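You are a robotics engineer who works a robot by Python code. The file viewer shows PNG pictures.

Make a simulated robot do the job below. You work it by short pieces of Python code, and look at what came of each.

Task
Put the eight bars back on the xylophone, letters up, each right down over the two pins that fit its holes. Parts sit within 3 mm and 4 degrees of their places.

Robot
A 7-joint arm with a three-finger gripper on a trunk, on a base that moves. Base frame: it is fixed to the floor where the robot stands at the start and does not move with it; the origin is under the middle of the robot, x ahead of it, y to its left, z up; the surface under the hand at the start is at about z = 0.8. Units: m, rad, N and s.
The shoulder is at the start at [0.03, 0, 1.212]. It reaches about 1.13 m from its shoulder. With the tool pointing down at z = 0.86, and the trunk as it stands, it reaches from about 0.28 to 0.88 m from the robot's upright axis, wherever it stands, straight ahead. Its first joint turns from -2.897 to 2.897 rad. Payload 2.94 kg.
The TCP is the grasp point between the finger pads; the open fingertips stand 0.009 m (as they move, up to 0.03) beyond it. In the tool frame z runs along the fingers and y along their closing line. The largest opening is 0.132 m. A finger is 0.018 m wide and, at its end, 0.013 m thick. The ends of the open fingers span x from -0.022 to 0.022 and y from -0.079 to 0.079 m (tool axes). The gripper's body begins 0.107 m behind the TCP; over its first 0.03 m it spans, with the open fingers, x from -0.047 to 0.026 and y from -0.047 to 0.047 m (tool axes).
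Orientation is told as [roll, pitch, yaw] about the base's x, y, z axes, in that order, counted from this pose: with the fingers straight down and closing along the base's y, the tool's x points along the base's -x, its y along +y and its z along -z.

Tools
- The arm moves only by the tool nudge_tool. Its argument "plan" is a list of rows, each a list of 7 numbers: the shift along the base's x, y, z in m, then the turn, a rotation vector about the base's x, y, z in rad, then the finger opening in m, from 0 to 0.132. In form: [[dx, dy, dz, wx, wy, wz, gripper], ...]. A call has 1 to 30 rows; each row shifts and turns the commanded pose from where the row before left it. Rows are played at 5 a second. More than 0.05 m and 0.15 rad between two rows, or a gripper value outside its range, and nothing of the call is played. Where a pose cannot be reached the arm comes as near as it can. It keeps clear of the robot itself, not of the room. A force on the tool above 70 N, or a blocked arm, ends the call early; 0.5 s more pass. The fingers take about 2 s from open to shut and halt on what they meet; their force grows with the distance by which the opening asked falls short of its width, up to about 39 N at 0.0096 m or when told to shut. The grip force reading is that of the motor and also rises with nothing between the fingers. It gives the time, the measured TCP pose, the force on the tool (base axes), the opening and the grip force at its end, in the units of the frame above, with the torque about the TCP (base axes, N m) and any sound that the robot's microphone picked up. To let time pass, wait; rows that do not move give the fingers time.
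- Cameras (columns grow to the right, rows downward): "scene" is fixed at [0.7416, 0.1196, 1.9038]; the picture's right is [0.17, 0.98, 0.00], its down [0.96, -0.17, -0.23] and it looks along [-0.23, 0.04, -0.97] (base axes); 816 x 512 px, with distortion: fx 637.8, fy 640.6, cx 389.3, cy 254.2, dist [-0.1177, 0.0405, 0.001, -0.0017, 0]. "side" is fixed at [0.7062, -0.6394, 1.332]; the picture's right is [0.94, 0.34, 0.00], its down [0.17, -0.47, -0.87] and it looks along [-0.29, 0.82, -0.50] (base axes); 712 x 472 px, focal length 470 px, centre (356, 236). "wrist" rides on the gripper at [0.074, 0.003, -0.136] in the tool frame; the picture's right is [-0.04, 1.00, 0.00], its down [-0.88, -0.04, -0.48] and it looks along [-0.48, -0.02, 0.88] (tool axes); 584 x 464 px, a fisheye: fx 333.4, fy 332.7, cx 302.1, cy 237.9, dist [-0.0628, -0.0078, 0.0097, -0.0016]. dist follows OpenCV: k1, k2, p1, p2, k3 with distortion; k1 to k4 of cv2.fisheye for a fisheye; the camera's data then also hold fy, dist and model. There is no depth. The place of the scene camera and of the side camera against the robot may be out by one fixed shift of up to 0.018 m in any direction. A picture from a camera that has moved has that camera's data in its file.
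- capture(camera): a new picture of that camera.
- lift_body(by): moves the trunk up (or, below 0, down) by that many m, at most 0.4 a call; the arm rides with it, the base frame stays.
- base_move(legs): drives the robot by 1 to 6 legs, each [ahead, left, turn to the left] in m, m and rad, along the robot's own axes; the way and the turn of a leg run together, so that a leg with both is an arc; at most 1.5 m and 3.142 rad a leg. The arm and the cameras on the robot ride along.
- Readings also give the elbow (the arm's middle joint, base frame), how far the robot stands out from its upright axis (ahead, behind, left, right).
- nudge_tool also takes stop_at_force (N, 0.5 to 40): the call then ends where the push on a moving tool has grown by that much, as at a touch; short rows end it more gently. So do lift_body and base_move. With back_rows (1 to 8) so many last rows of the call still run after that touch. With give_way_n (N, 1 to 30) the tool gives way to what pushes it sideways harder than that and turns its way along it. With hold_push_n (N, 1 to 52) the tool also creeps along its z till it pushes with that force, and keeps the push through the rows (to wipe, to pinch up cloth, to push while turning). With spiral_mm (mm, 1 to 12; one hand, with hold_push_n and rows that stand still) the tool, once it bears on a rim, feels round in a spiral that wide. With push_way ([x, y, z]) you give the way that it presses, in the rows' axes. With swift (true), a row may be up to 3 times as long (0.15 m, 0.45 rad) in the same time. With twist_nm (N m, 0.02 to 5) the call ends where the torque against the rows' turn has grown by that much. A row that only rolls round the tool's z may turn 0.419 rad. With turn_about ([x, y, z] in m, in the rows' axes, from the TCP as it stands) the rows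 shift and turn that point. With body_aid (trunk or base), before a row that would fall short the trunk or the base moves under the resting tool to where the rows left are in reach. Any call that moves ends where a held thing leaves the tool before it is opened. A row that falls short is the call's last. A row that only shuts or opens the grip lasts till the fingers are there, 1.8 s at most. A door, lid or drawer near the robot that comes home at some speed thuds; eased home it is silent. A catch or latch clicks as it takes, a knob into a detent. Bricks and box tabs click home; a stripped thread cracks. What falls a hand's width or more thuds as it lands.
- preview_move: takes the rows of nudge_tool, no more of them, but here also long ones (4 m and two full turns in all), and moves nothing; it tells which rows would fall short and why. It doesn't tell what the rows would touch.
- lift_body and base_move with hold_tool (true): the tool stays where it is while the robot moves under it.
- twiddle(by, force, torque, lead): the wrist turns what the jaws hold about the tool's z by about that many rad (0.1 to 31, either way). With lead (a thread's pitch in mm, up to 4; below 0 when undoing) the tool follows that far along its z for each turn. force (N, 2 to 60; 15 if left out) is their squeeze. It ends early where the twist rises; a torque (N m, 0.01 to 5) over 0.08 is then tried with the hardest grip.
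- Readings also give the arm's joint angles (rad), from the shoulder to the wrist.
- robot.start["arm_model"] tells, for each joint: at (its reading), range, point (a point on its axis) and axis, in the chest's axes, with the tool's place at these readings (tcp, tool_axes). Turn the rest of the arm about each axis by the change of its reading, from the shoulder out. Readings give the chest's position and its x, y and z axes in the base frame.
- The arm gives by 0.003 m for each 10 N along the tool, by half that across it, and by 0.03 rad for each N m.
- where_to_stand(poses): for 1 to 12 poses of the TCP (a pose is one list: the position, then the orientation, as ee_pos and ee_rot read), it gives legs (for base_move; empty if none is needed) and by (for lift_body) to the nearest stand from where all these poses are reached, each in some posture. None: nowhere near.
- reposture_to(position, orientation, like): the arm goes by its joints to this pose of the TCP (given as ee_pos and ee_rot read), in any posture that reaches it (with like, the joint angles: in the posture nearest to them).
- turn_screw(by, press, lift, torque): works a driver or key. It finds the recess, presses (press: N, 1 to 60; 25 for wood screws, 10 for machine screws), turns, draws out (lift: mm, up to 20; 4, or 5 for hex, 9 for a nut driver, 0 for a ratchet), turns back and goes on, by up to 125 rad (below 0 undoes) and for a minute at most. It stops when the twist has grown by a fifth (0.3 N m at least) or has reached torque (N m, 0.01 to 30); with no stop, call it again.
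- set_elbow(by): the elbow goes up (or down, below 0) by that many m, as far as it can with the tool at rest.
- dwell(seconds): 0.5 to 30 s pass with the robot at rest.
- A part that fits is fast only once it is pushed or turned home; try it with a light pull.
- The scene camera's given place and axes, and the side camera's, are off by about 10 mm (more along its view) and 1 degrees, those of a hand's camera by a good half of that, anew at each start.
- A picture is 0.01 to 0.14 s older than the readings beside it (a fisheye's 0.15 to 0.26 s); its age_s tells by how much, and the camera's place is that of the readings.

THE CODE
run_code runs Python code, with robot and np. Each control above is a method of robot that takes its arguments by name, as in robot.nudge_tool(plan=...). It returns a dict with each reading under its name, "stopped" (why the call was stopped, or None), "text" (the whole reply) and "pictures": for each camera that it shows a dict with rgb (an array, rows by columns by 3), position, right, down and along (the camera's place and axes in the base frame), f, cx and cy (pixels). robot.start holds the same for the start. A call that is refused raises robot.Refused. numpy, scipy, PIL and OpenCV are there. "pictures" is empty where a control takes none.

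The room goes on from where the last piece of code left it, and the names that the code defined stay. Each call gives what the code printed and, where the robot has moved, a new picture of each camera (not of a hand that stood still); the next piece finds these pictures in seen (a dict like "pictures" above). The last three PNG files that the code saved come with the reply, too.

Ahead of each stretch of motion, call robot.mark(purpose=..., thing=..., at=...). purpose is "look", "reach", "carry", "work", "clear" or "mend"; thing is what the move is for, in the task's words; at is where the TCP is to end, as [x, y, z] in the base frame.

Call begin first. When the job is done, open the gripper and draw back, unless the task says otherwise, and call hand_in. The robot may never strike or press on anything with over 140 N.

Request:
begin()

```text
The code runs in /workdir/runs/start0.
time_s: 0.0
ee_pos: [0.49, 0.0885, 1.1027]
ee_rot: [-0.002, 0.002, 0.0]
ft_force: [1.0, 0.0, 0.4]
wrist_torque: [0.04, 0.01, 0.0]
gripper_width: 0.132
grip_force: 0.0
joint angles: [-0.188, -0.045, 0.511, 1.829, 0.0, 0.843, 0.188]
elbow: [0.157, 0.0214, 1.6163]
trunk travel left (down, up): [-0.275, 0.265]
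robot x, y, heading: [0.0027, 0.0014, 0.001]
stands out: [0.549, 0.27, 0.273, 0.27]
chest position: [0.0042, 0.0019, 1.2105]
chest axes: [[1.0, 0.0, -0.0035], [0.0, 1.0, -0.0015], [0.0035, 0.0015, 1.0]]
at 0 s; pictures: scene, wrist, side
```

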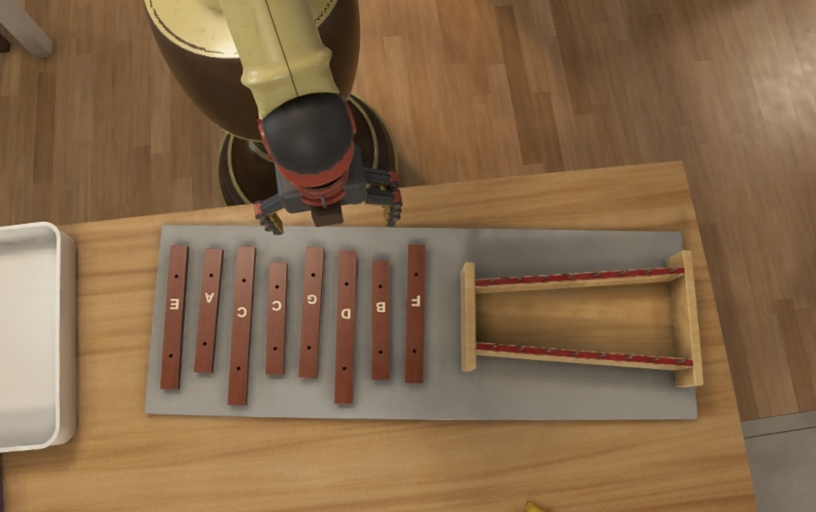

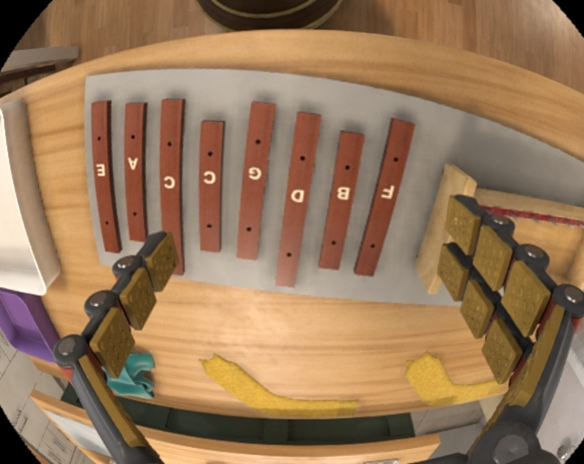

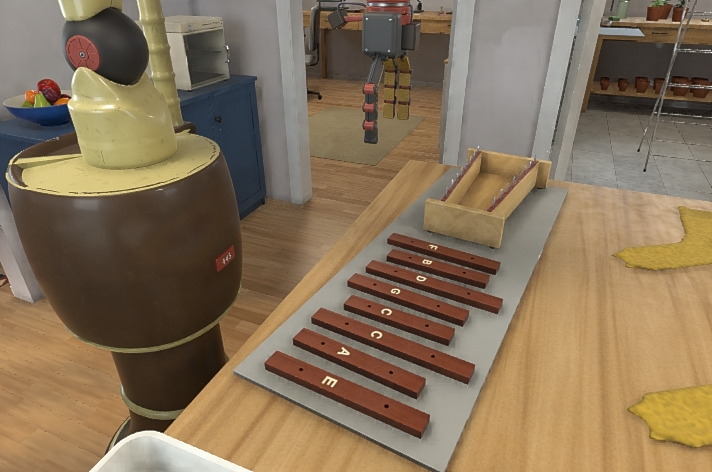

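```python
import cv2, json
from PIL import Image
s=robot.start
print(s.keys())
for k,v in s.items():
    if k not in('pictures',): print(k, v)
for c,p in s['pictures'].items():
    print(c,{k:(v if k!='rgb' else v.shape) for k,v in p.items()})
def crop(img,box,sc,name,interp=cv2.INTER_CUBIC):
    x0,y0,x1,y1=box
    im=cv2.resize(img[y0:y1,x0:x1],None,fx=sc,fy=sc,interpolation=interp)
    Image.fromarray(im).save(name)
P=s['pictures']
crop(P['scene']['rgb'],(450,235,720,400),5,'a.png')
crop(P['scene']['rgb'],(145,225,445,420),4,'b.png')
crop(P['side']['rgb'],(400,130,580,270),7,'c.png')
```

```text
dict_keys(['stopped', 'text', 'time_s', 'ee_pos', 'ee_rot', 'ft_force', 'wrist_torque', 'gripper_width', 'grip_force', 'joint angles', 'elbow', 'trunk travel left (down, up)', 'robot x, y, heading', 'stands out', 'chest position', 'chest axes', 'pictures', 'arm_model'])
stopped None
text time_s: 0.0
ee_pos: [0.49, 0.0885, 1.1027]
ee_rot: [-0.002, 0.002, 0.0]
ft_force: [1.0, 0.0, 0.4]
wrist_torque: [0.04, 0.01, 0.0]
gripper_width: 0.132
grip_force: 0.0
joint angles: [-0.188, -0.045, 0.511, 1.829, 0.0, 0.843, 0.188]
elbow: [0.157, 0.0214, 1.6163]
trunk travel left (down, up): [-0.275, 0.265]
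robot x, y, heading: [0.0027, 0.0014, 0.001]
stands out: [0.549, 0.27, 0.273, 0.27]
chest position: [0.0042, 0.0019, 1.2105]
chest axes: [[1.0, 0.0, -0.0035], [0.0, 1.0, -0.0015], [0.0035, 0.0015, 1.0]]
time_s 0.0
ee_pos [0.49, 0.0885, 1.1027]
ee_rot [-0.002, 0.002, 0.0]
ft_force [1.0, 0.0, 0.4]
wrist_torque [0.04, 0.01, 0.0]
gripper_width 0.132
grip_force 0.0
joint angles [-0.188, -0.045, 0.511, 1.829, 0.0, 0.843, 0.188]
elbow [0.157, 0.0214, 1.6163]
trunk travel left (down, up) [-0.275, 0.265]
robot x, y, heading [0.0027, 0.0014, 0.001]
stands out [0.549, 0.27, 0.273, 0.27]
chest position [0.0042, 0.0019, 1.2105]
chest axes [[1.0, 0.0, -0.0035], [0.0, 1.0, -0.0015], [0.0035, 0.0015, 1.0]]
arm_model {'at': [-0.18867, -0.04451, 0.51208, 1.82928, 0.00017, 0.84212, 0.1885], 'range': [[-2.86234, 2.86234], [-1.46608, 2.05949], [-0.45379, 1.65806], [0.03491, 2.56563], [-2.86234, 2.86234], [-2.00713, 2.00713], [-3.00197, 3.00197]], 'point': [[0.0264, -0.0016, -0.1768], [0.0258, -0.0018, 0.0012], [0.0152, -0.0041, 0.2245], [0.15, 0.0215, 0.4059], [0.2743, 0.0453, 0.3498], [0.4812, 0.0849, 0.1642], [0.4816, 0.0851, 0.0942]], 'axis': [[0.0035, 0.0015, -1.0], [-0.1875, 0.9823, 0.0008], [-0.1875, 0.9823, 0.0008], [-0.1875, 0.9823, 0.0008], [0.7369, 0.1412, -0.6611], [-0.1874, 0.9823, 0.0009], [0.0061, 0.0021, -1.0]], 'slides': [False, False, False, False, False, False, False], 'tcp': [0.4828, 0.0855, -0.1038], 'tool_axes': [[-1.0, -0.0001, -0.0061], [-0.0001, 1.0, 0.0021], [0.0061, 0.0021, -1.0]]}
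scene {'position': array([0.7416, 0.1196, 1.9038]), 'right': array([0.175 , 0.9846, 0.    ]), 'down': array([ 0.9575, -0.1702, -0.233 ]), 'along': array([-0.2294,  0.0408, -0.9725]), 'f': 637.8, 'cx': 389.3, 'cy': 254.2, 'fy': 640.6, 'dist': array([-0.1177,  0.0405,  0.001 , -0.0017,  0.    ]), 'model': 'radial', 'age_s': 0.126, 'rgb': (512, 816, 3)}
wrist {'position': array([0.4159, 0.0925, 1.2398]), 'right': array([ 0.0451,  0.999 , -0.0013]), 'down': array([ 0.8791, -0.039 ,  0.475 ]), 'along': array([ 0.4744, -0.0225, -0.88  ]), 'f': 333.4, 'cx': 302.1, 'cy': 237.9, 'fy': 332.7, 'dist': array([-0.0628, -0.0078,  0.0097, -0.0016]), 'model': 'fisheye', 'age_s': 0.172, 'rgb': (464, 584, 3)}
side {'position': array([ 0.7062, -0.6394,  1.332 ]), 'right': array([0.9413, 0.3376, 0.    ]), 'down': array([ 0.1685, -0.4698, -0.8666]), 'along': array([-0.2925,  0.8157, -0.4991]), 'f': 470.2, 'cx': 356.0, 'cy': 236.0, 'age_s': 0.109, 'rgb': (472, 712, 3)}
at 0 s; pictures: a.png, b.png, c.png
```

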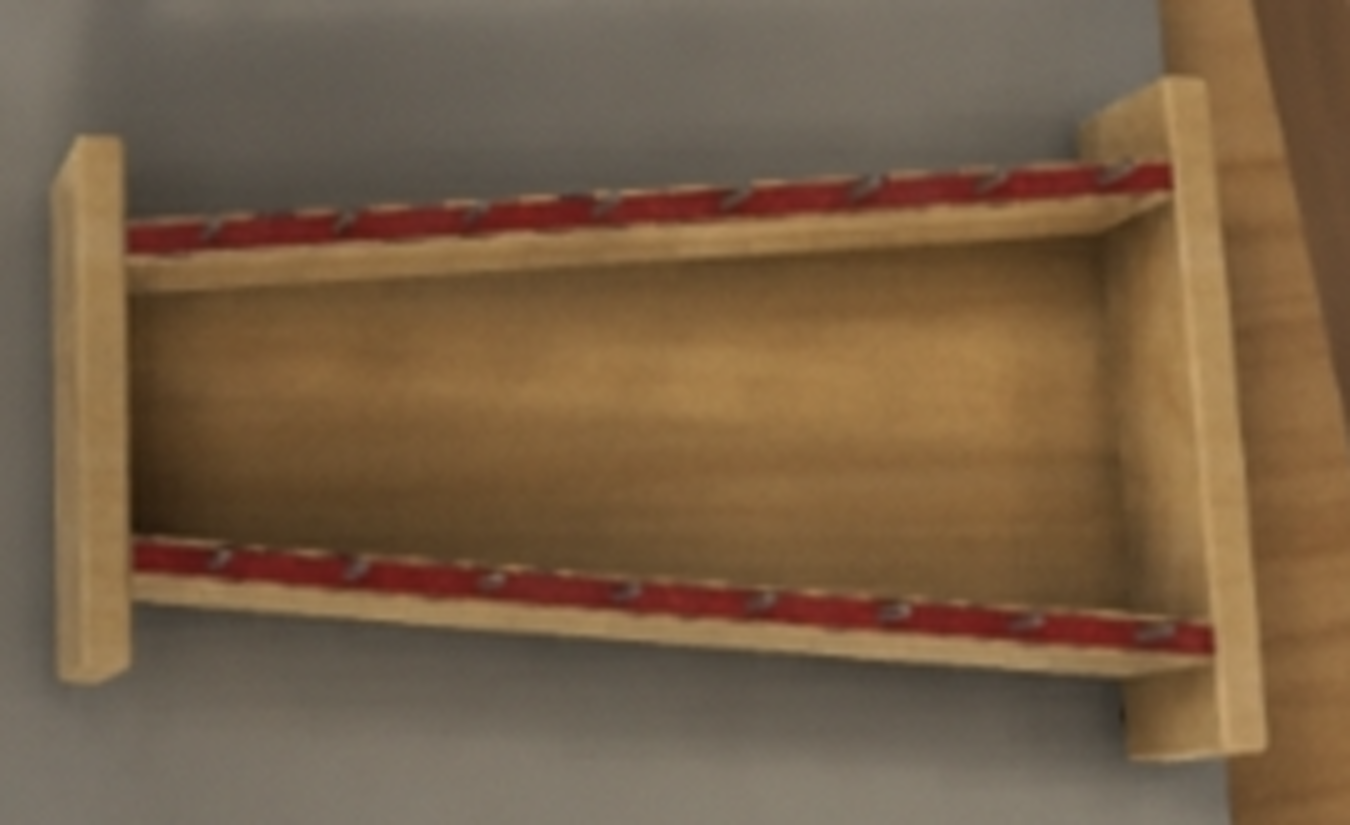

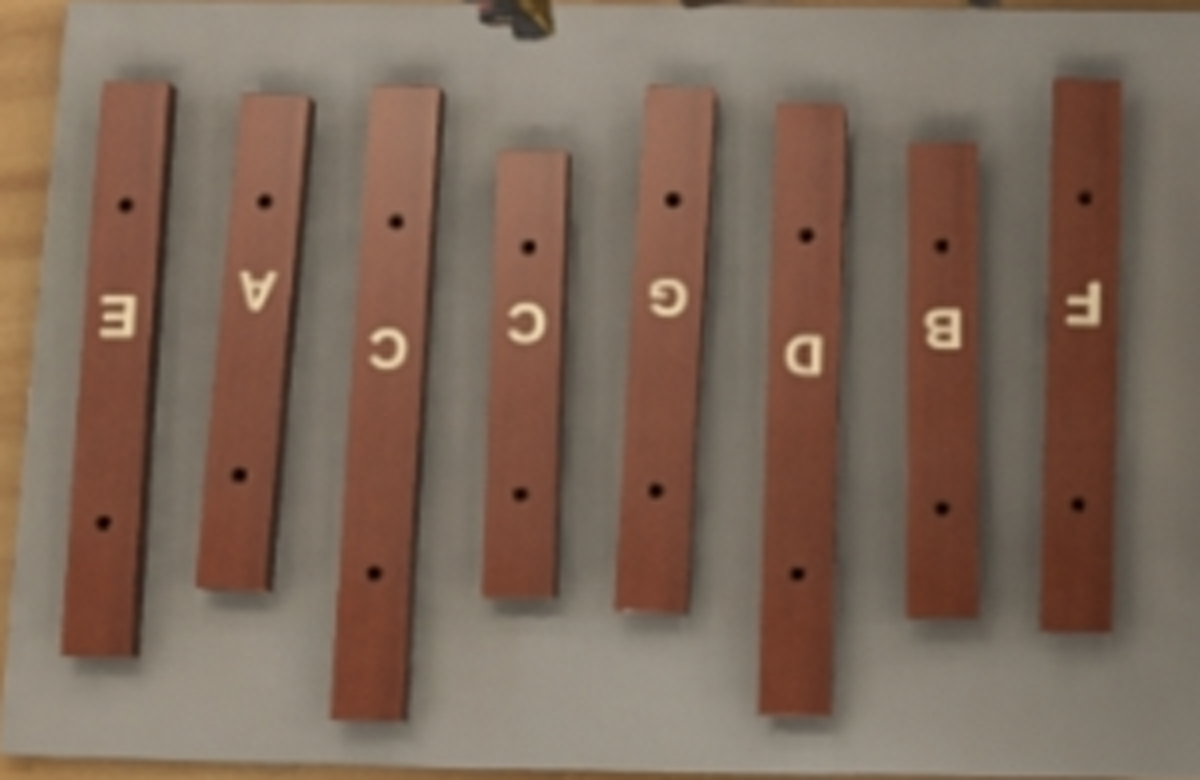

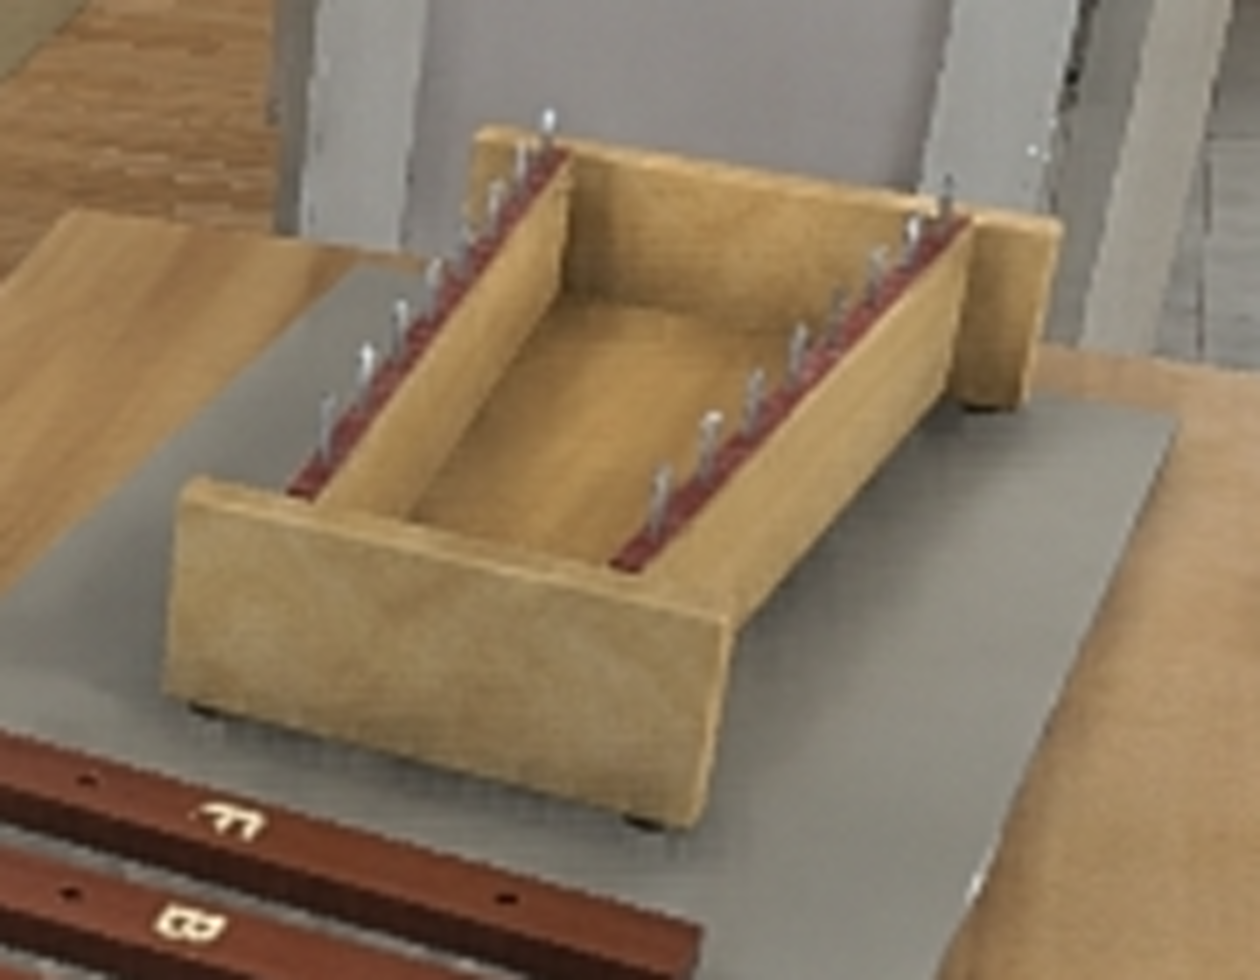

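```python
from scipy.spatial.transform import Rotation as Rot
from scipy.optimize import least_squares
from scipy import ndimage as ndi
def camR(p): 
    R=np.array([p['right'],p['down'],p['along']],float).T
    u,_,vt=np.linalg.svd(R); return u@vt
def proj_c(p,Xc):
    Xc=np.atleast_2d(Xc); fx=p['f']; fy=p.get('fy',fx); m=p.get('model')
    if m=='fisheye':
        r=np.hypot(Xc[:,0],Xc[:,1]); th=np.arctan2(r,Xc[:,2]); k=p['dist']
        td=th*(1+k[0]*th**2+k[1]*th**4+k[2]*th**6+k[3]*th**8)
        x=Xc[:,0]/np.maximum(r,1e-12)*td; y=Xc[:,1]/np.maximum(r,1e-12)*td
    else:
        x=Xc[:,0]/Xc[:,2]; y=Xc[:,1]/Xc[:,2]
        if m=='radial':
            k1,k2,p1,p2,k3=p['dist']; r2=x*x+y*y; g=1+k1*r2+k2*r2**2+k3*r2**3
            x,y=x*g+2*p1*x*y+p2*(r2+2*x*x), y*g+p1*(r2+2*y*y)+2*p2*x*y
    return np.c_[fx*x+p['cx'],fy*y+p['cy']]
def proj(p,X):
    return proj_c(p,(np.atleast_2d(X)-p['position'])@camR(p))
def ray_c(p,uv):
    uv=np.atleast_2d(np.array(uv,float)); K=np.array([[p['f'],0,p['cx']],[0,p.get('fy',p['f']),p['cy']],[0,0,1]]); m=p.get('model')
    if m=='fisheye': n=cv2.fisheye.undistortPoints(uv[:,None],K,np.array(p['dist']))[:,0]
    elif m=='radial': n=cv2.undistortPoints(uv[:,None],K,np.array(p['dist']))[:,0]
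    else: n=(uv-K[:2,2])/p['f']
    d=np.c_[n,np.ones(len(n))]; return d/np.linalg.norm(d,axis=1)[:,None]
def ray(p,uv): return ray_c(p,uv)@camR(p).T
def onz(p,uv,z):
    d=ray(p,uv); t=(z-p['position'][2])/d[:,2]; return p['position']+d*t[:,None]
def tri(obs):
    A=np.zeros((3,3));b=np.zeros(3)
    for p,uv in obs:
        d=ray(p,uv)[0]; M=np.eye(3)-np.outer(d,d); A+=M; b+=M@p['position']
    return np.linalg.solve(A,b)
def dark(img,uv,r=4,it=3):
    g=img[...,0].astype(float); u,v=uv
    for _ in range(it):
        x0,y0=int(round(u)),int(round(v)); R=int(np.ceil(r))+1
        yy,xx=np.mgrid[y0-R:y0+R+1,x0-R:x0+R+1]; w=g[yy,xx]; d=np.hypot(xx-u,yy-v)
        bg=np.median(w[(d>r-1)&(d<=r+0.7)]); ww=np.clip(bg*0.88-w,0,None)*(d<=r)
        u,v=(ww*xx).sum()/ww.sum(),(ww*yy).sum()/ww.sum()
    return np.array([u,v])
names=['E','A','C1','C2','G','D','B','F']
sc=[((126,205),(103,523)),((264,201),(239,475)),((396,221),(374,573)),((528,247),(520,494)),((673,200),(656,490)),((806,235),(797,573)),((941,245),(942,508)),((1085,198),(1078,505))]
H={'scene':{}, 'side':{}, 'wrist':{}}
for n,h in zip(names,sc):
    H['scene'][n]=np.array([dark(P['scene']['rgb'],((u+.5)/4-.5+145,(v+.5)/4-.5+225)) for u,v in h])
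    X=onz(P['scene'],H['scene'][n],0.82)
    print(n,X.round(4).tolist(),np.linalg.norm(X[1]-X[0]).round(4),proj(P['wrist'],X).round(0).tolist(),proj(P['side'],X).round(0).tolist())
crop(P['wrist']['rgb'],(70,80,440,310),4,'a.png')
crop(P['side']['rgb'],(250,220,520,450),5,'b.png')
```

```text
E [[0.4586, -0.2099, 0.82], [0.5945, -0.2338, 0.82]] 0.1379 [[100.0, 137.0], [106.0, 220.0]] [[295.0, 375.0], [380.0, 414.0]]
A [[0.4678, -0.1486, 0.82], [0.584, -0.1732, 0.82]] 0.1188 [[133.0, 135.0], [134.0, 211.0]] [[318.0, 348.0], [386.0, 379.0]]
C1 [[0.4868, -0.0925, 0.82], [0.6349, -0.1208, 0.82]] 0.1508 [[169.0, 142.0], [170.0, 239.0]] [[343.0, 328.0], [429.0, 362.0]]
C2 [[0.5079, -0.0369, 0.82], [0.6126, -0.0549, 0.82]] 0.1062 [[208.0, 153.0], [207.0, 224.0]] [[366.0, 310.0], [424.0, 331.0]]
G [[0.4983, 0.0279, 0.82], [0.6209, 0.002, 0.82]] 0.1253 [[255.0, 141.0], [245.0, 227.0]] [[372.0, 288.0], [436.0, 311.0]]
D [[0.5238, 0.0826, 0.82], [0.6655, 0.0556, 0.82]] 0.1442 [[299.0, 158.0], [285.0, 253.0]] [[394.0, 275.0], [467.0, 298.0]]
B [[0.5386, 0.1394, 0.82], [0.6492, 0.1202, 0.82]] 0.1122 [[342.0, 167.0], [329.0, 241.0]] [[409.0, 261.0], [463.0, 277.0]]
F [[0.5288, 0.2041, 0.82], [0.6577, 0.1771, 0.82]] 0.1317 [[390.0, 159.0], [367.0, 245.0]] [[412.0, 244.0], [472.0, 262.0]]
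at 0 s; pictures: a.png, b.png
```

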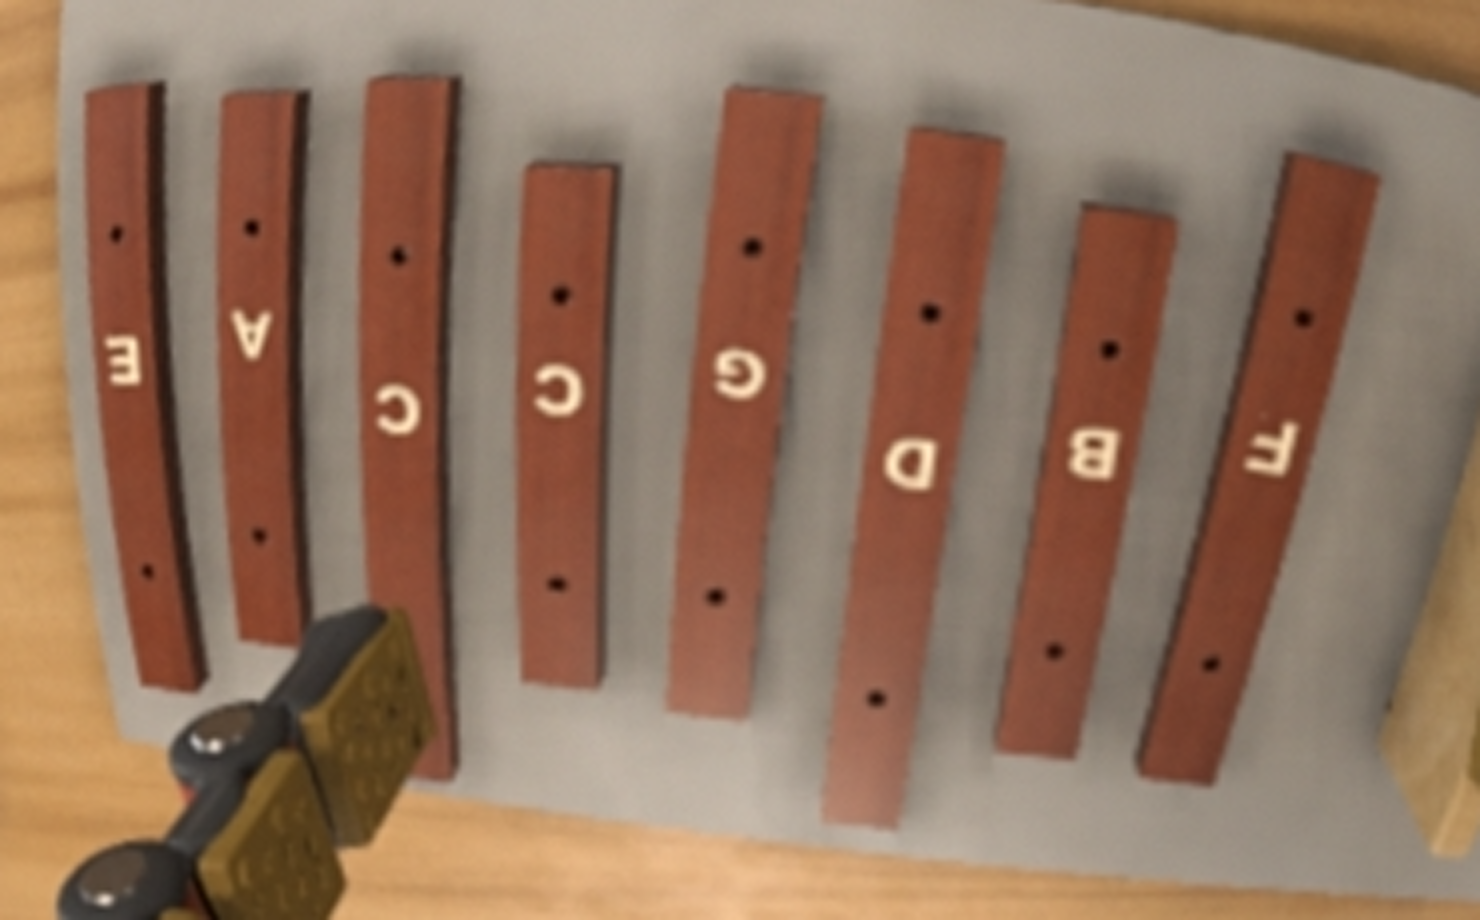

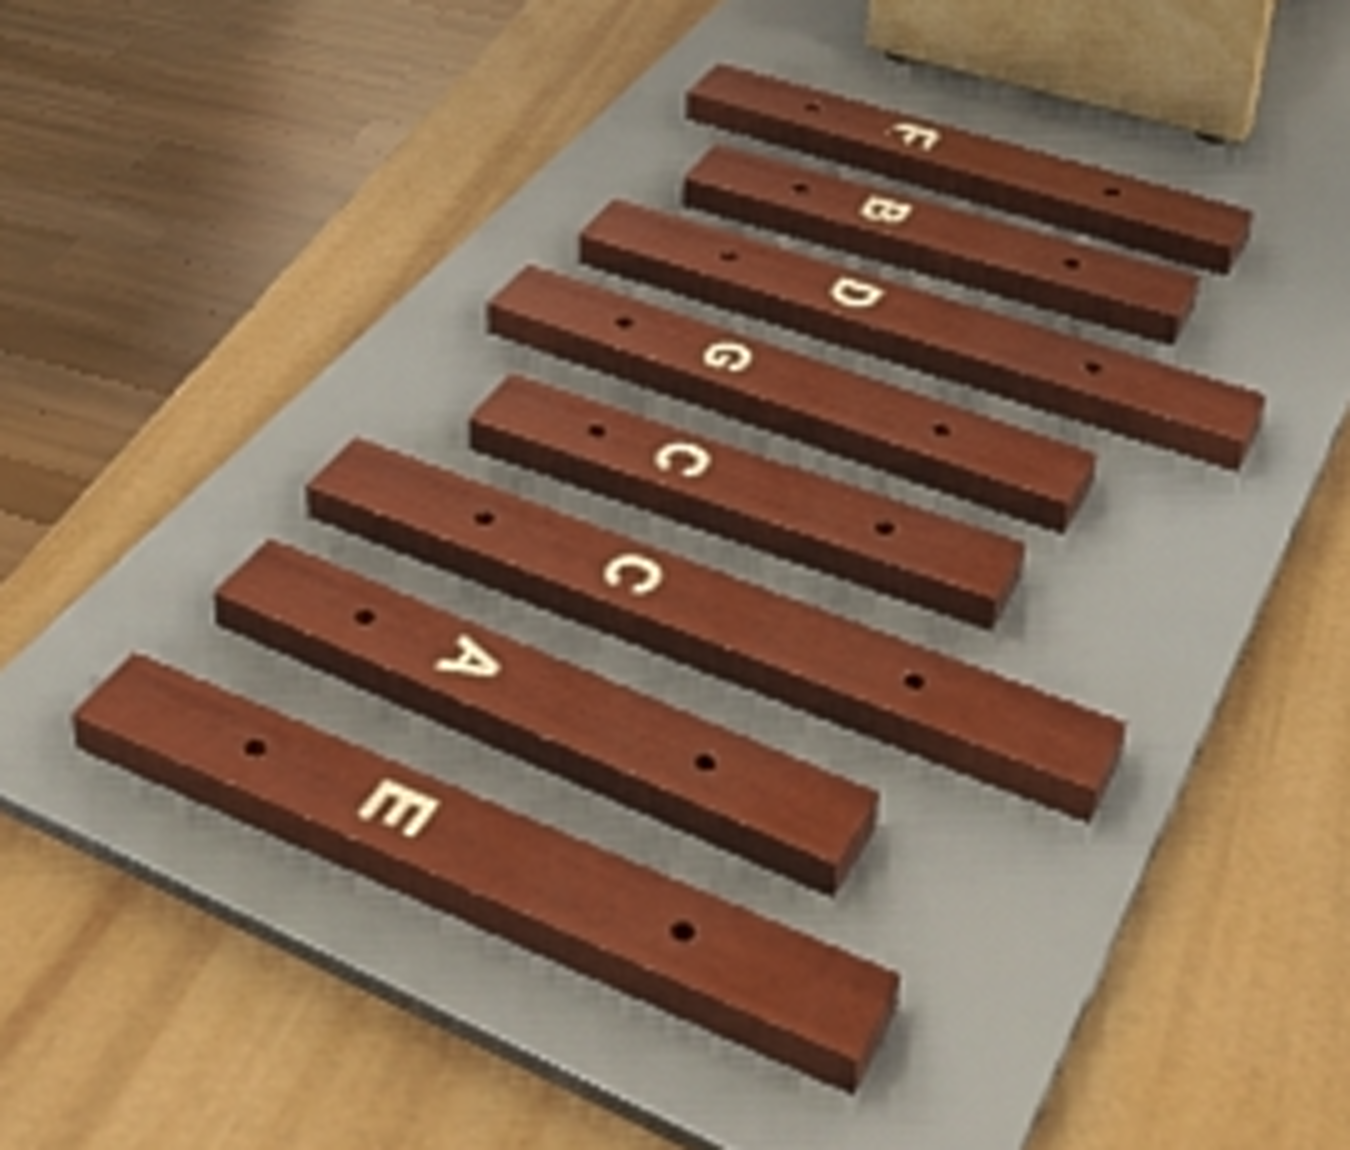

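```python
def unc(pts,box0,sc): 
    return (np.array(pts,float)+.5)/sc-.5+np.array(box0)
wr=[((116,234),(147,571)),((251,228),(259,536)),((398,256),None),((561,295),(557,583)),((752,246),(715,596)),((930,313),(876,698)),((1109,349),(1054,651)),((1303,318),(1211,663))]
sd=[((255,747),(682,931)),((365,617),(705,762)),((484,518),(913,681)),((596,431),(884,527)),((624,322),(941,430)),((728,257),(1093,367)),((800,188),(1072,263)),((812,107),(1111,191))]
for n,h,g in zip(names,wr,sd):
    H['wrist'][n]=[None if q is None else dark(P['wrist']['rgb'],unc(q,(70,80),4),4) for q in h]
    H['side'][n]=[dark(P['side']['rgb'],unc(q,(250,220),5),3) for q in g]
    print(n,[np.round(a-unc(q,(250,220),5),2) for a,q in zip(H['side'][n],g)])
    for i in range(2):
        print('  ',tri([(P[c],H[c][n][i]) for c in ('scene','side')]).round(4), None if H['wrist'][n][i] is None else tri([(P[c],H[c][n][i]) for c in ('wrist','side')]).round(4))
# averaged pictures
def avg(cam,n=6):
    ims=[robot.capture(camera=cam)['pictures'][cam] for _ in range(n)]
    p=dict(ims[-1]); p['rgb']=np.mean([i['rgb'] for i in ims],0).round().astype(np.uint8); 
    p['sd']=np.std([i['rgb'].astype(float) for i in ims],0).mean()
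    return p
A0={c:avg(c) for c in ('scene','side','wrist')}
print([A0[c]['sd'] for c in A0])
crop(A0['scene']['rgb'],(450,235,720,400),5,'a.png')
crop(A0['side']['rgb'],(430,138,550,222),12,'b.png')
crop(A0['wrist']['rgb'],(0,0,584,464),2.5,'c.png')
```

```text
E [array([-0.07,  0.08]), array([0.1 , 0.02])]
   [ 0.4638 -0.206   0.8305] [ 0.4623 -0.2049  0.8281]
   [ 0.5986 -0.2292  0.8332] [ 0.5979 -0.2271  0.8291]
A [array([-0.1 , -0.05]), array([-0.07,  0.06])]
   [ 0.4725 -0.1456  0.8302] [ 0.4708 -0.1439  0.8275]
   [ 0.5878 -0.1697  0.8322] [ 0.5869 -0.1674  0.8285]
C1 [array([0.03, 0.06]), array([0.22, 0.06])]
   [ 0.491  -0.0902  0.83  ] [ 0.4895 -0.088   0.827 ]
   [ 0.6376 -0.1181  0.8322] None
C2 [array([ 0.11, -0.09]), array([0.07, 0.23])]
   [ 0.5115 -0.0352  0.8302] [ 0.5098 -0.0321  0.8266]
   [ 0.615  -0.053   0.8314] [ 0.614  -0.0493  0.8273]
G [array([0.01, 0.06]), array([-0.02, -0.06])]
   [0.5013 0.0288 0.8292] [0.4993 0.0325 0.8256]
   [0.6227 0.0033 0.8312] [0.6216 0.0078 0.8269]
D [array([ 0.14, -0.14]), array([-0.11,  0.07])]
   [0.5261 0.0829 0.8292] [0.5242 0.0876 0.8253]
   [0.6665 0.0563 0.8311] [0.6657 0.0616 0.8266]
B [array([0.04, 0.03]), array([-0.1,  0.1])]
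   [0.5403 0.1392 0.8289] [0.5383 0.1451 0.8247]
   [0.65   0.1202 0.8302] [0.649  0.1262 0.8259]
F [array([-0.07, -0.01]), array([0.16, 0.12])]
   [0.5298 0.2034 0.8285] [0.5274 0.2103 0.8243]
   [0.6579 0.1766 0.8301] [0.6567 0.1836 0.8256]
[np.float64(0.6634799094547119), np.float64(0.6630090128875246), np.float64(3.9943920008654707)]
at 0 s; pictures: a.png, b.png, c.png
```

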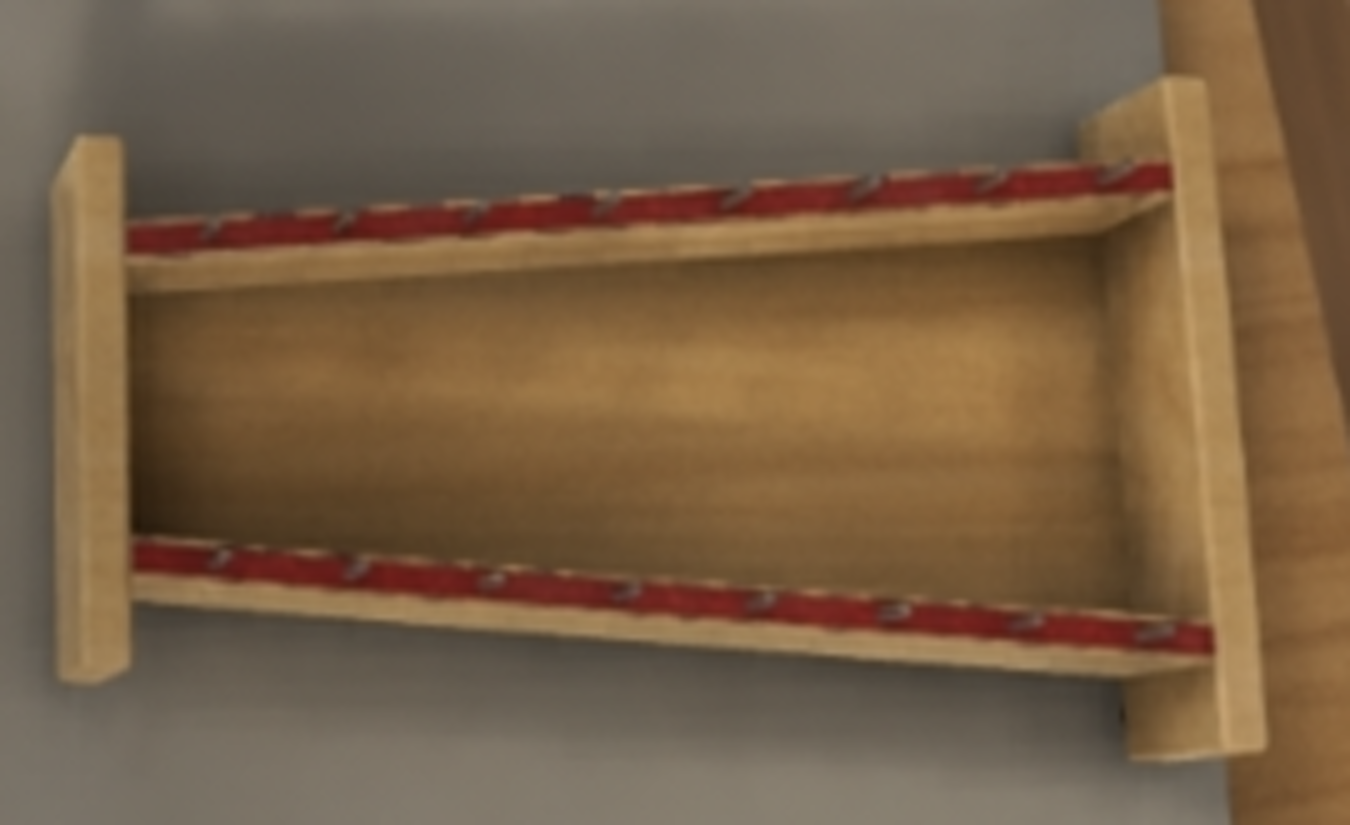

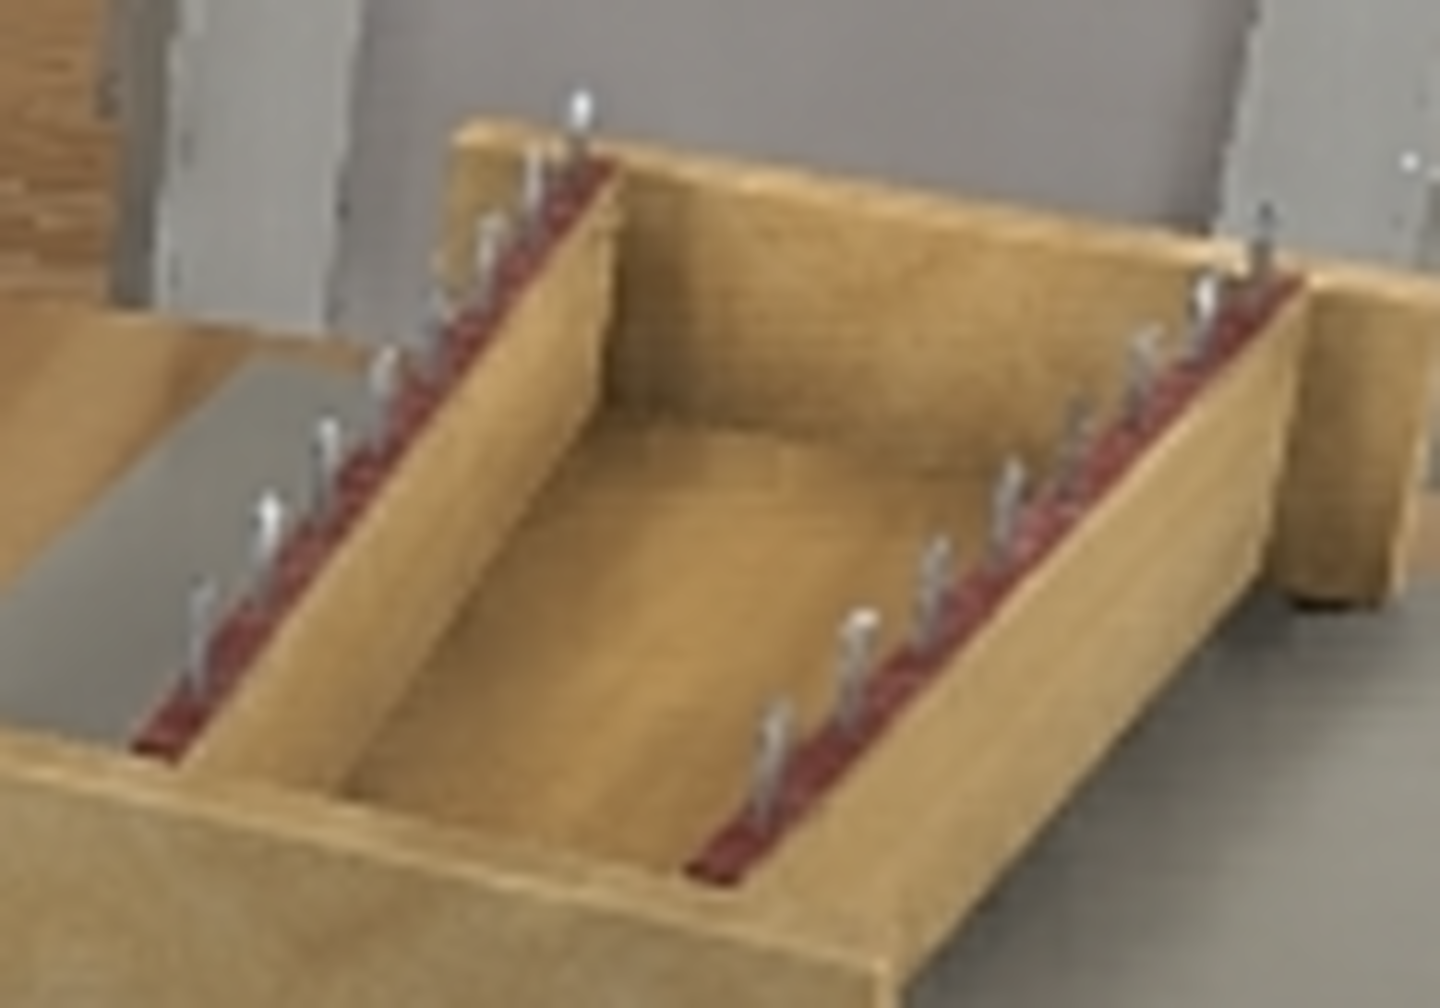

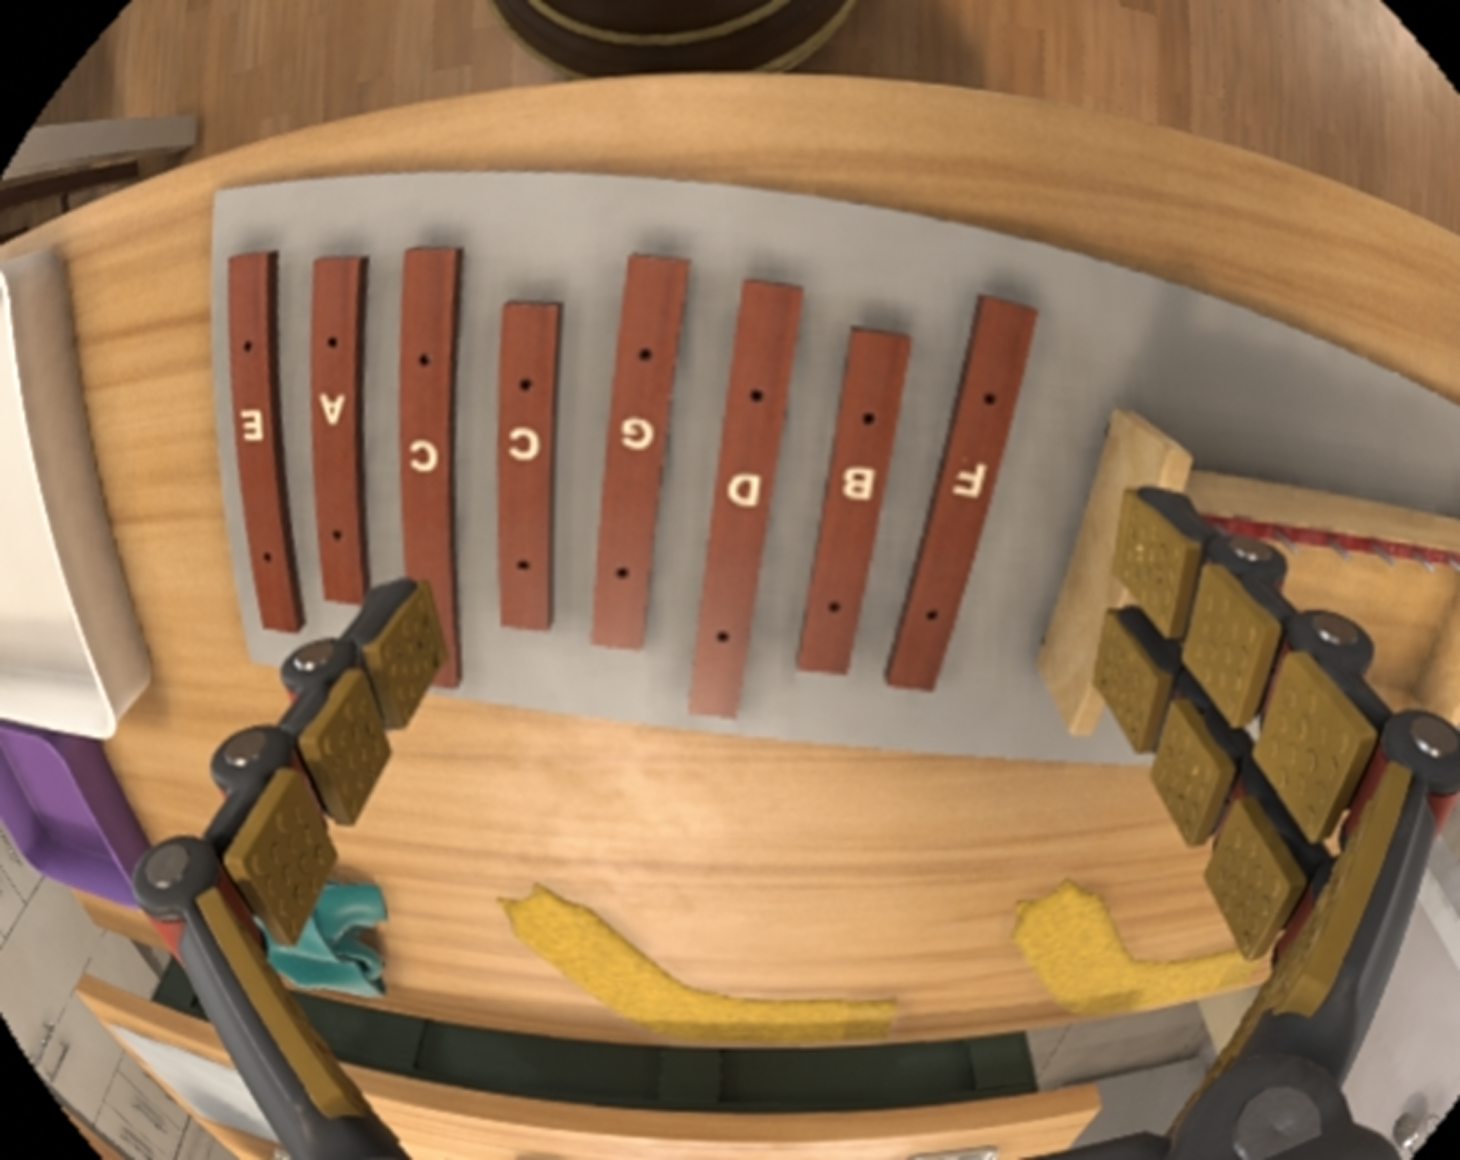

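```python
R0=np.diag([-1.,1,-1])
def toolR(rot): return Rot.from_euler('xyz',rot).as_matrix()@R0
# wrist nominal mount
Rt=toolR(s['ee_rot']); 
mp=Rt.T@(P['wrist']['position']-np.array(s['ee_pos'])); mR=Rt.T@camR(P['wrist'])
print(mp,mR.T)
def adj(p,d):
    q=dict(p); R=camR(p); q['position']=p['position']+R@d[:3]; R2=R@Rot.from_rotvec(d[3:6]).as_matrix()
    q['right'],q['down'],q['along']=R2.T; return q
# pins: index 0 = narrow end
side_top=[unc([(207,583),(270,497),(330,422),(388,350),(440,285),(492,215),(538,150),(582,93)],(430,138),12),
          unc([(780,703),(862,612),(938,538),(1013,460),(1083,395),(1150,328),(1210,268),(1268,205)],(430,138),12)]
side_bot=[unc([(196,700)],(430,138),12),unc([(760,828)],(430,138),12)]
scene_mid=[unc([(212,227),(345,221),(475,212),(606,203),(736,196),(866,187),(992,180),(1116,172)],(450,235),5),
           unc([(220,560),(357,570),(491,582),(626,592),(762,601),(895,611),(1026,622),(1155,631)],(450,235),5)]
def pins(f):
    cx,cy,yaw,pitch,s0,ds,zt=f[:7]
    e1=np.array([np.cos(yaw),np.sin(yaw),0]); e2=np.array([-np.sin(yaw),np.cos(yaw),0])
    i=np.arange(8); c=np.array([cx,cy,zt])+np.outer((i-3.5)*pitch,e2); sp=s0+ds*i
    return np.array([c-np.outer(sp/2,e1),c+np.outer(sp/2,e1)])
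order=['C2','B','A','G','F','E','D','C1']
def holes(b,sp,z):
    e=np.array([np.cos(b[2]),np.sin(b[2]),0]); c=np.array([b[0],b[1],z]); return np.array([c-e*sp/2,c+e*sp/2])
def unpack(x):
    return dict(scene=x[0:6],side=x[6:12],wrist=x[12:18],f=x[18:25],ph=x[25],zb=x[26],bars=x[27:51].reshape(8,3))
def res(x):
    u=unpack(x); r=[]
    C={c:adj(P[c],u[c]) for c in P}
    for c in ('scene','side'): r+=[u[c][:3]/0.012,u[c][3:]/0.015]
    r+=[u['wrist'][:3]/0.004,u['wrist'][3:]/0.008]
    for k,n in enumerate(order):
        X=holes(u['bars'][k],u['f'][4]+u['f'][5]*k,u['zb'])
        for c in C:
            pr=proj(C[c],X)
            for i in range(2):
                if H[c][n][i] is not None: r.append((pr[i]-H[c][n][i])/0.2)
    pp=pins(u['f'])
    for j in range(2):
        r.append((proj(C['side'],pp[j])-side_top[j]).ravel()/0.5)
        r.append((proj(C['side'],pp[j][:1]-[0,0,u['ph']])-side_bot[j]).ravel()/0.7)
        r.append((proj(C['scene'],pp[j]-[0,0,u['ph']/2])-scene_mid[j]).ravel()/0.5)
    return np.concatenate(r)
b0=[]
for n in order:
    X=onz(P['scene'],H['scene'][n],0.827); d=X[1]-X[0]; b0+= [*X.mean(0)[:2],np.arctan2(d[1],d[0])]
x0=np.r_[np.zeros(18),0.65,0.47,-0.17,0.044,0.106,0.0063,0.9,0.022,0.827,b0]
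sol=least_squares(res,x0,x_scale=0.01); U=unpack(sol.x)
np.set_printoptions(precision=4,suppress=True,linewidth=160)
print(U,np.sqrt(np.mean(sol.fun**2)))
print(unpack(np.sqrt(np.diag(np.linalg.inv(sol.jac.T@sol.jac)))))
C={c:adj(P[c],U[c]) for c in P}
print(pins(U['f']))
# bar E corners in side
q=onz(C['side'],unc([(74,713),(135,654),(900,974),(856,1060)],(250,220),5),U['zb']); print(q,np.linalg.norm(q-np.roll(q,1,0),axis=1))
for dz in (0.012,0.014,0.016,0.018): print(dz,(proj(C['side'],q[[0,3]]-[0,0,dz])-(250,220)+.5)*5)
```

```text
[ 0.07437405  0.00372609 -0.13695925] [[-4.50566765e-02  9.98984113e-01 -7.98991647e-04]
 [-8.78181465e-01 -3.99894048e-02 -4.76653084e-01]
 [-4.76200809e-01 -2.07747441e-02  8.79091121e-01]]
{'scene': array([ 0.0035, -0.0006, -0.0006,  0.0035,  0.0005, -0.0083]), 'side': array([-0.0045, -0.0023, -0.0003,  0.005 ,  0.0036,  0.0043]), 'wrist': array([-0.0003,  0.0003,  0.0005, -0.0045,  0.0023,  0.001 ]), 'f': array([ 0.6512,  0.4598, -0.1794,  0.0431,  0.105 ,  0.0063,  0.9193]), 'ph': np.float64(0.023788063961643548), 'zb': np.float64(0.833026251721768), 'bars': array([[ 0.5606, -0.0387, -0.1636],
       [ 0.5924,  0.1353, -0.1648],
       [ 0.5275, -0.1526, -0.2002],
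       [ 0.5593,  0.0215, -0.1986],
       [ 0.5911,  0.1955, -0.1986],
       [ 0.5287, -0.2127, -0.164 ],
       [ 0.5936,  0.0752, -0.1801],
       [ 0.5618, -0.0988, -0.1811]])} 0.31030889283309987
{'scene': array([0.0053, 0.0056, 0.0084, 0.0041, 0.0036, 0.0058]), 'side': array([0.0057, 0.0055, 0.0082, 0.0015, 0.0052, 0.0033]), 'wrist': array([0.0037, 0.0038, 0.0037, 0.0031, 0.0034, 0.0052]), 'f': array([0.005 , 0.0065, 0.0061, 0.0005, 0.0012, 0.0001, 0.006 ]), 'ph': np.float64(0.0012529460150983334), 'zb': np.float64(0.006761455381461901), 'bars': array([[0.0039, 0.0038, 0.0065],
       [0.0041, 0.004 , 0.0064],
       [0.004 , 0.0043, 0.0065],
       [0.0039, 0.0038, 0.0063],
       [0.0041, 0.0043, 0.0063],
       [0.0041, 0.0047, 0.0064],
       [0.004 , 0.0038, 0.0062],
       [0.004 , 0.004 , 0.0064]])}
[[[0.5727 0.3209 0.9193]
  [0.5773 0.3639 0.9193]
  [0.5819 0.4068 0.9193]
  [0.5865 0.4497 0.9193]
  [0.591  0.4926 0.9193]
  [0.5956 0.5356 0.9193]
  [0.6002 0.5785 0.9193]
  [0.6048 0.6214 0.9193]]

 [[0.676  0.3022 0.9193]
  [0.6867 0.344  0.9193]
  [0.6975 0.3858 0.9193]
  [0.7083 0.4276 0.9193]
  [0.7191 0.4694 0.9193]
  [0.7299 0.5112 0.9193]
  [0.7407 0.553  0.9193]
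  [0.7514 0.5948 0.9193]]]
[[ 0.4056 -0.2067  0.833 ]
 [ 0.4109 -0.1789  0.833 ]
 [ 0.6528 -0.2182  0.833 ]
 [ 0.6478 -0.2475  0.833 ]] [0.2456 0.0283 0.245  0.0297]
0.012 [[  78.4903  743.4003]
 [ 853.3357 1092.1588]]
0.014 [[  79.1487  748.3341]
 [ 852.8145 1097.3736]]
0.016 [[  79.8053  753.2538]
 [ 852.295  1102.5709]]
0.018 [[  80.46    758.1597]
 [ 851.7773 1107.751 ]]
at 0 s; pictures: none, as the robot has not moved
```

```python
pp=pins(U['f']); pc=pp.mean(0)
poses=[[*pc[k][:2],z,0,0,-0.18] for k in (0,7) for z in (0.92,1.0)]+[[*U['bars'][k][:2],z,0,0,-0.18] for k in (5,4) for z in (0.84,1.0)]
poses=[[float(v) for v in p] for p in poses]
print(robot.where_to_stand(poses=poses)['text'])
e=np.array(s['ee_pos'])
print(robot.preview_move(plan=[[*map(float,np.r_[pc[7][:2],0.99]-e),0,0,-0.18,0.03],[0,0,-0.07,0,0,0,0.03]])['text'])
print(onz(C['scene'],[(60,224),(400,188),(682,160)],0.815))
print(robot.preview_move(plan=[[*map(float,np.r_[pc[6][:2],0.99]-e),0,0,-0.18,0.03],[0,0,-0.07,0,0,0,0.03]])['text'])
crop(A0['side']['rgb'],(330,0,450,160),7,'b.png')
```

```text
legs: [[0.075, 0.225, 0.0]]
by: 0.0
would fall short: row 1, 2 (row 1: the arm is stretched; short by 0.026 m and 0.0 rad; no clear posture reaches the last pose from here; it does with the base 0.071 m ahead and 0.071 to the left; it does with the tool turned by [0.524, -0.087, 0.0] rad about the base axes; with body_aid the robot looks for a place from which the rows are in reach)
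[[ 0.3246 -0.4136  0.815 ]
 [ 0.3633  0.2097  0.815 ]
 [ 0.3934  0.7439  0.815 ]]
every row is in reach
at 0 s; pictures: scene, wrist, side, b.png
```

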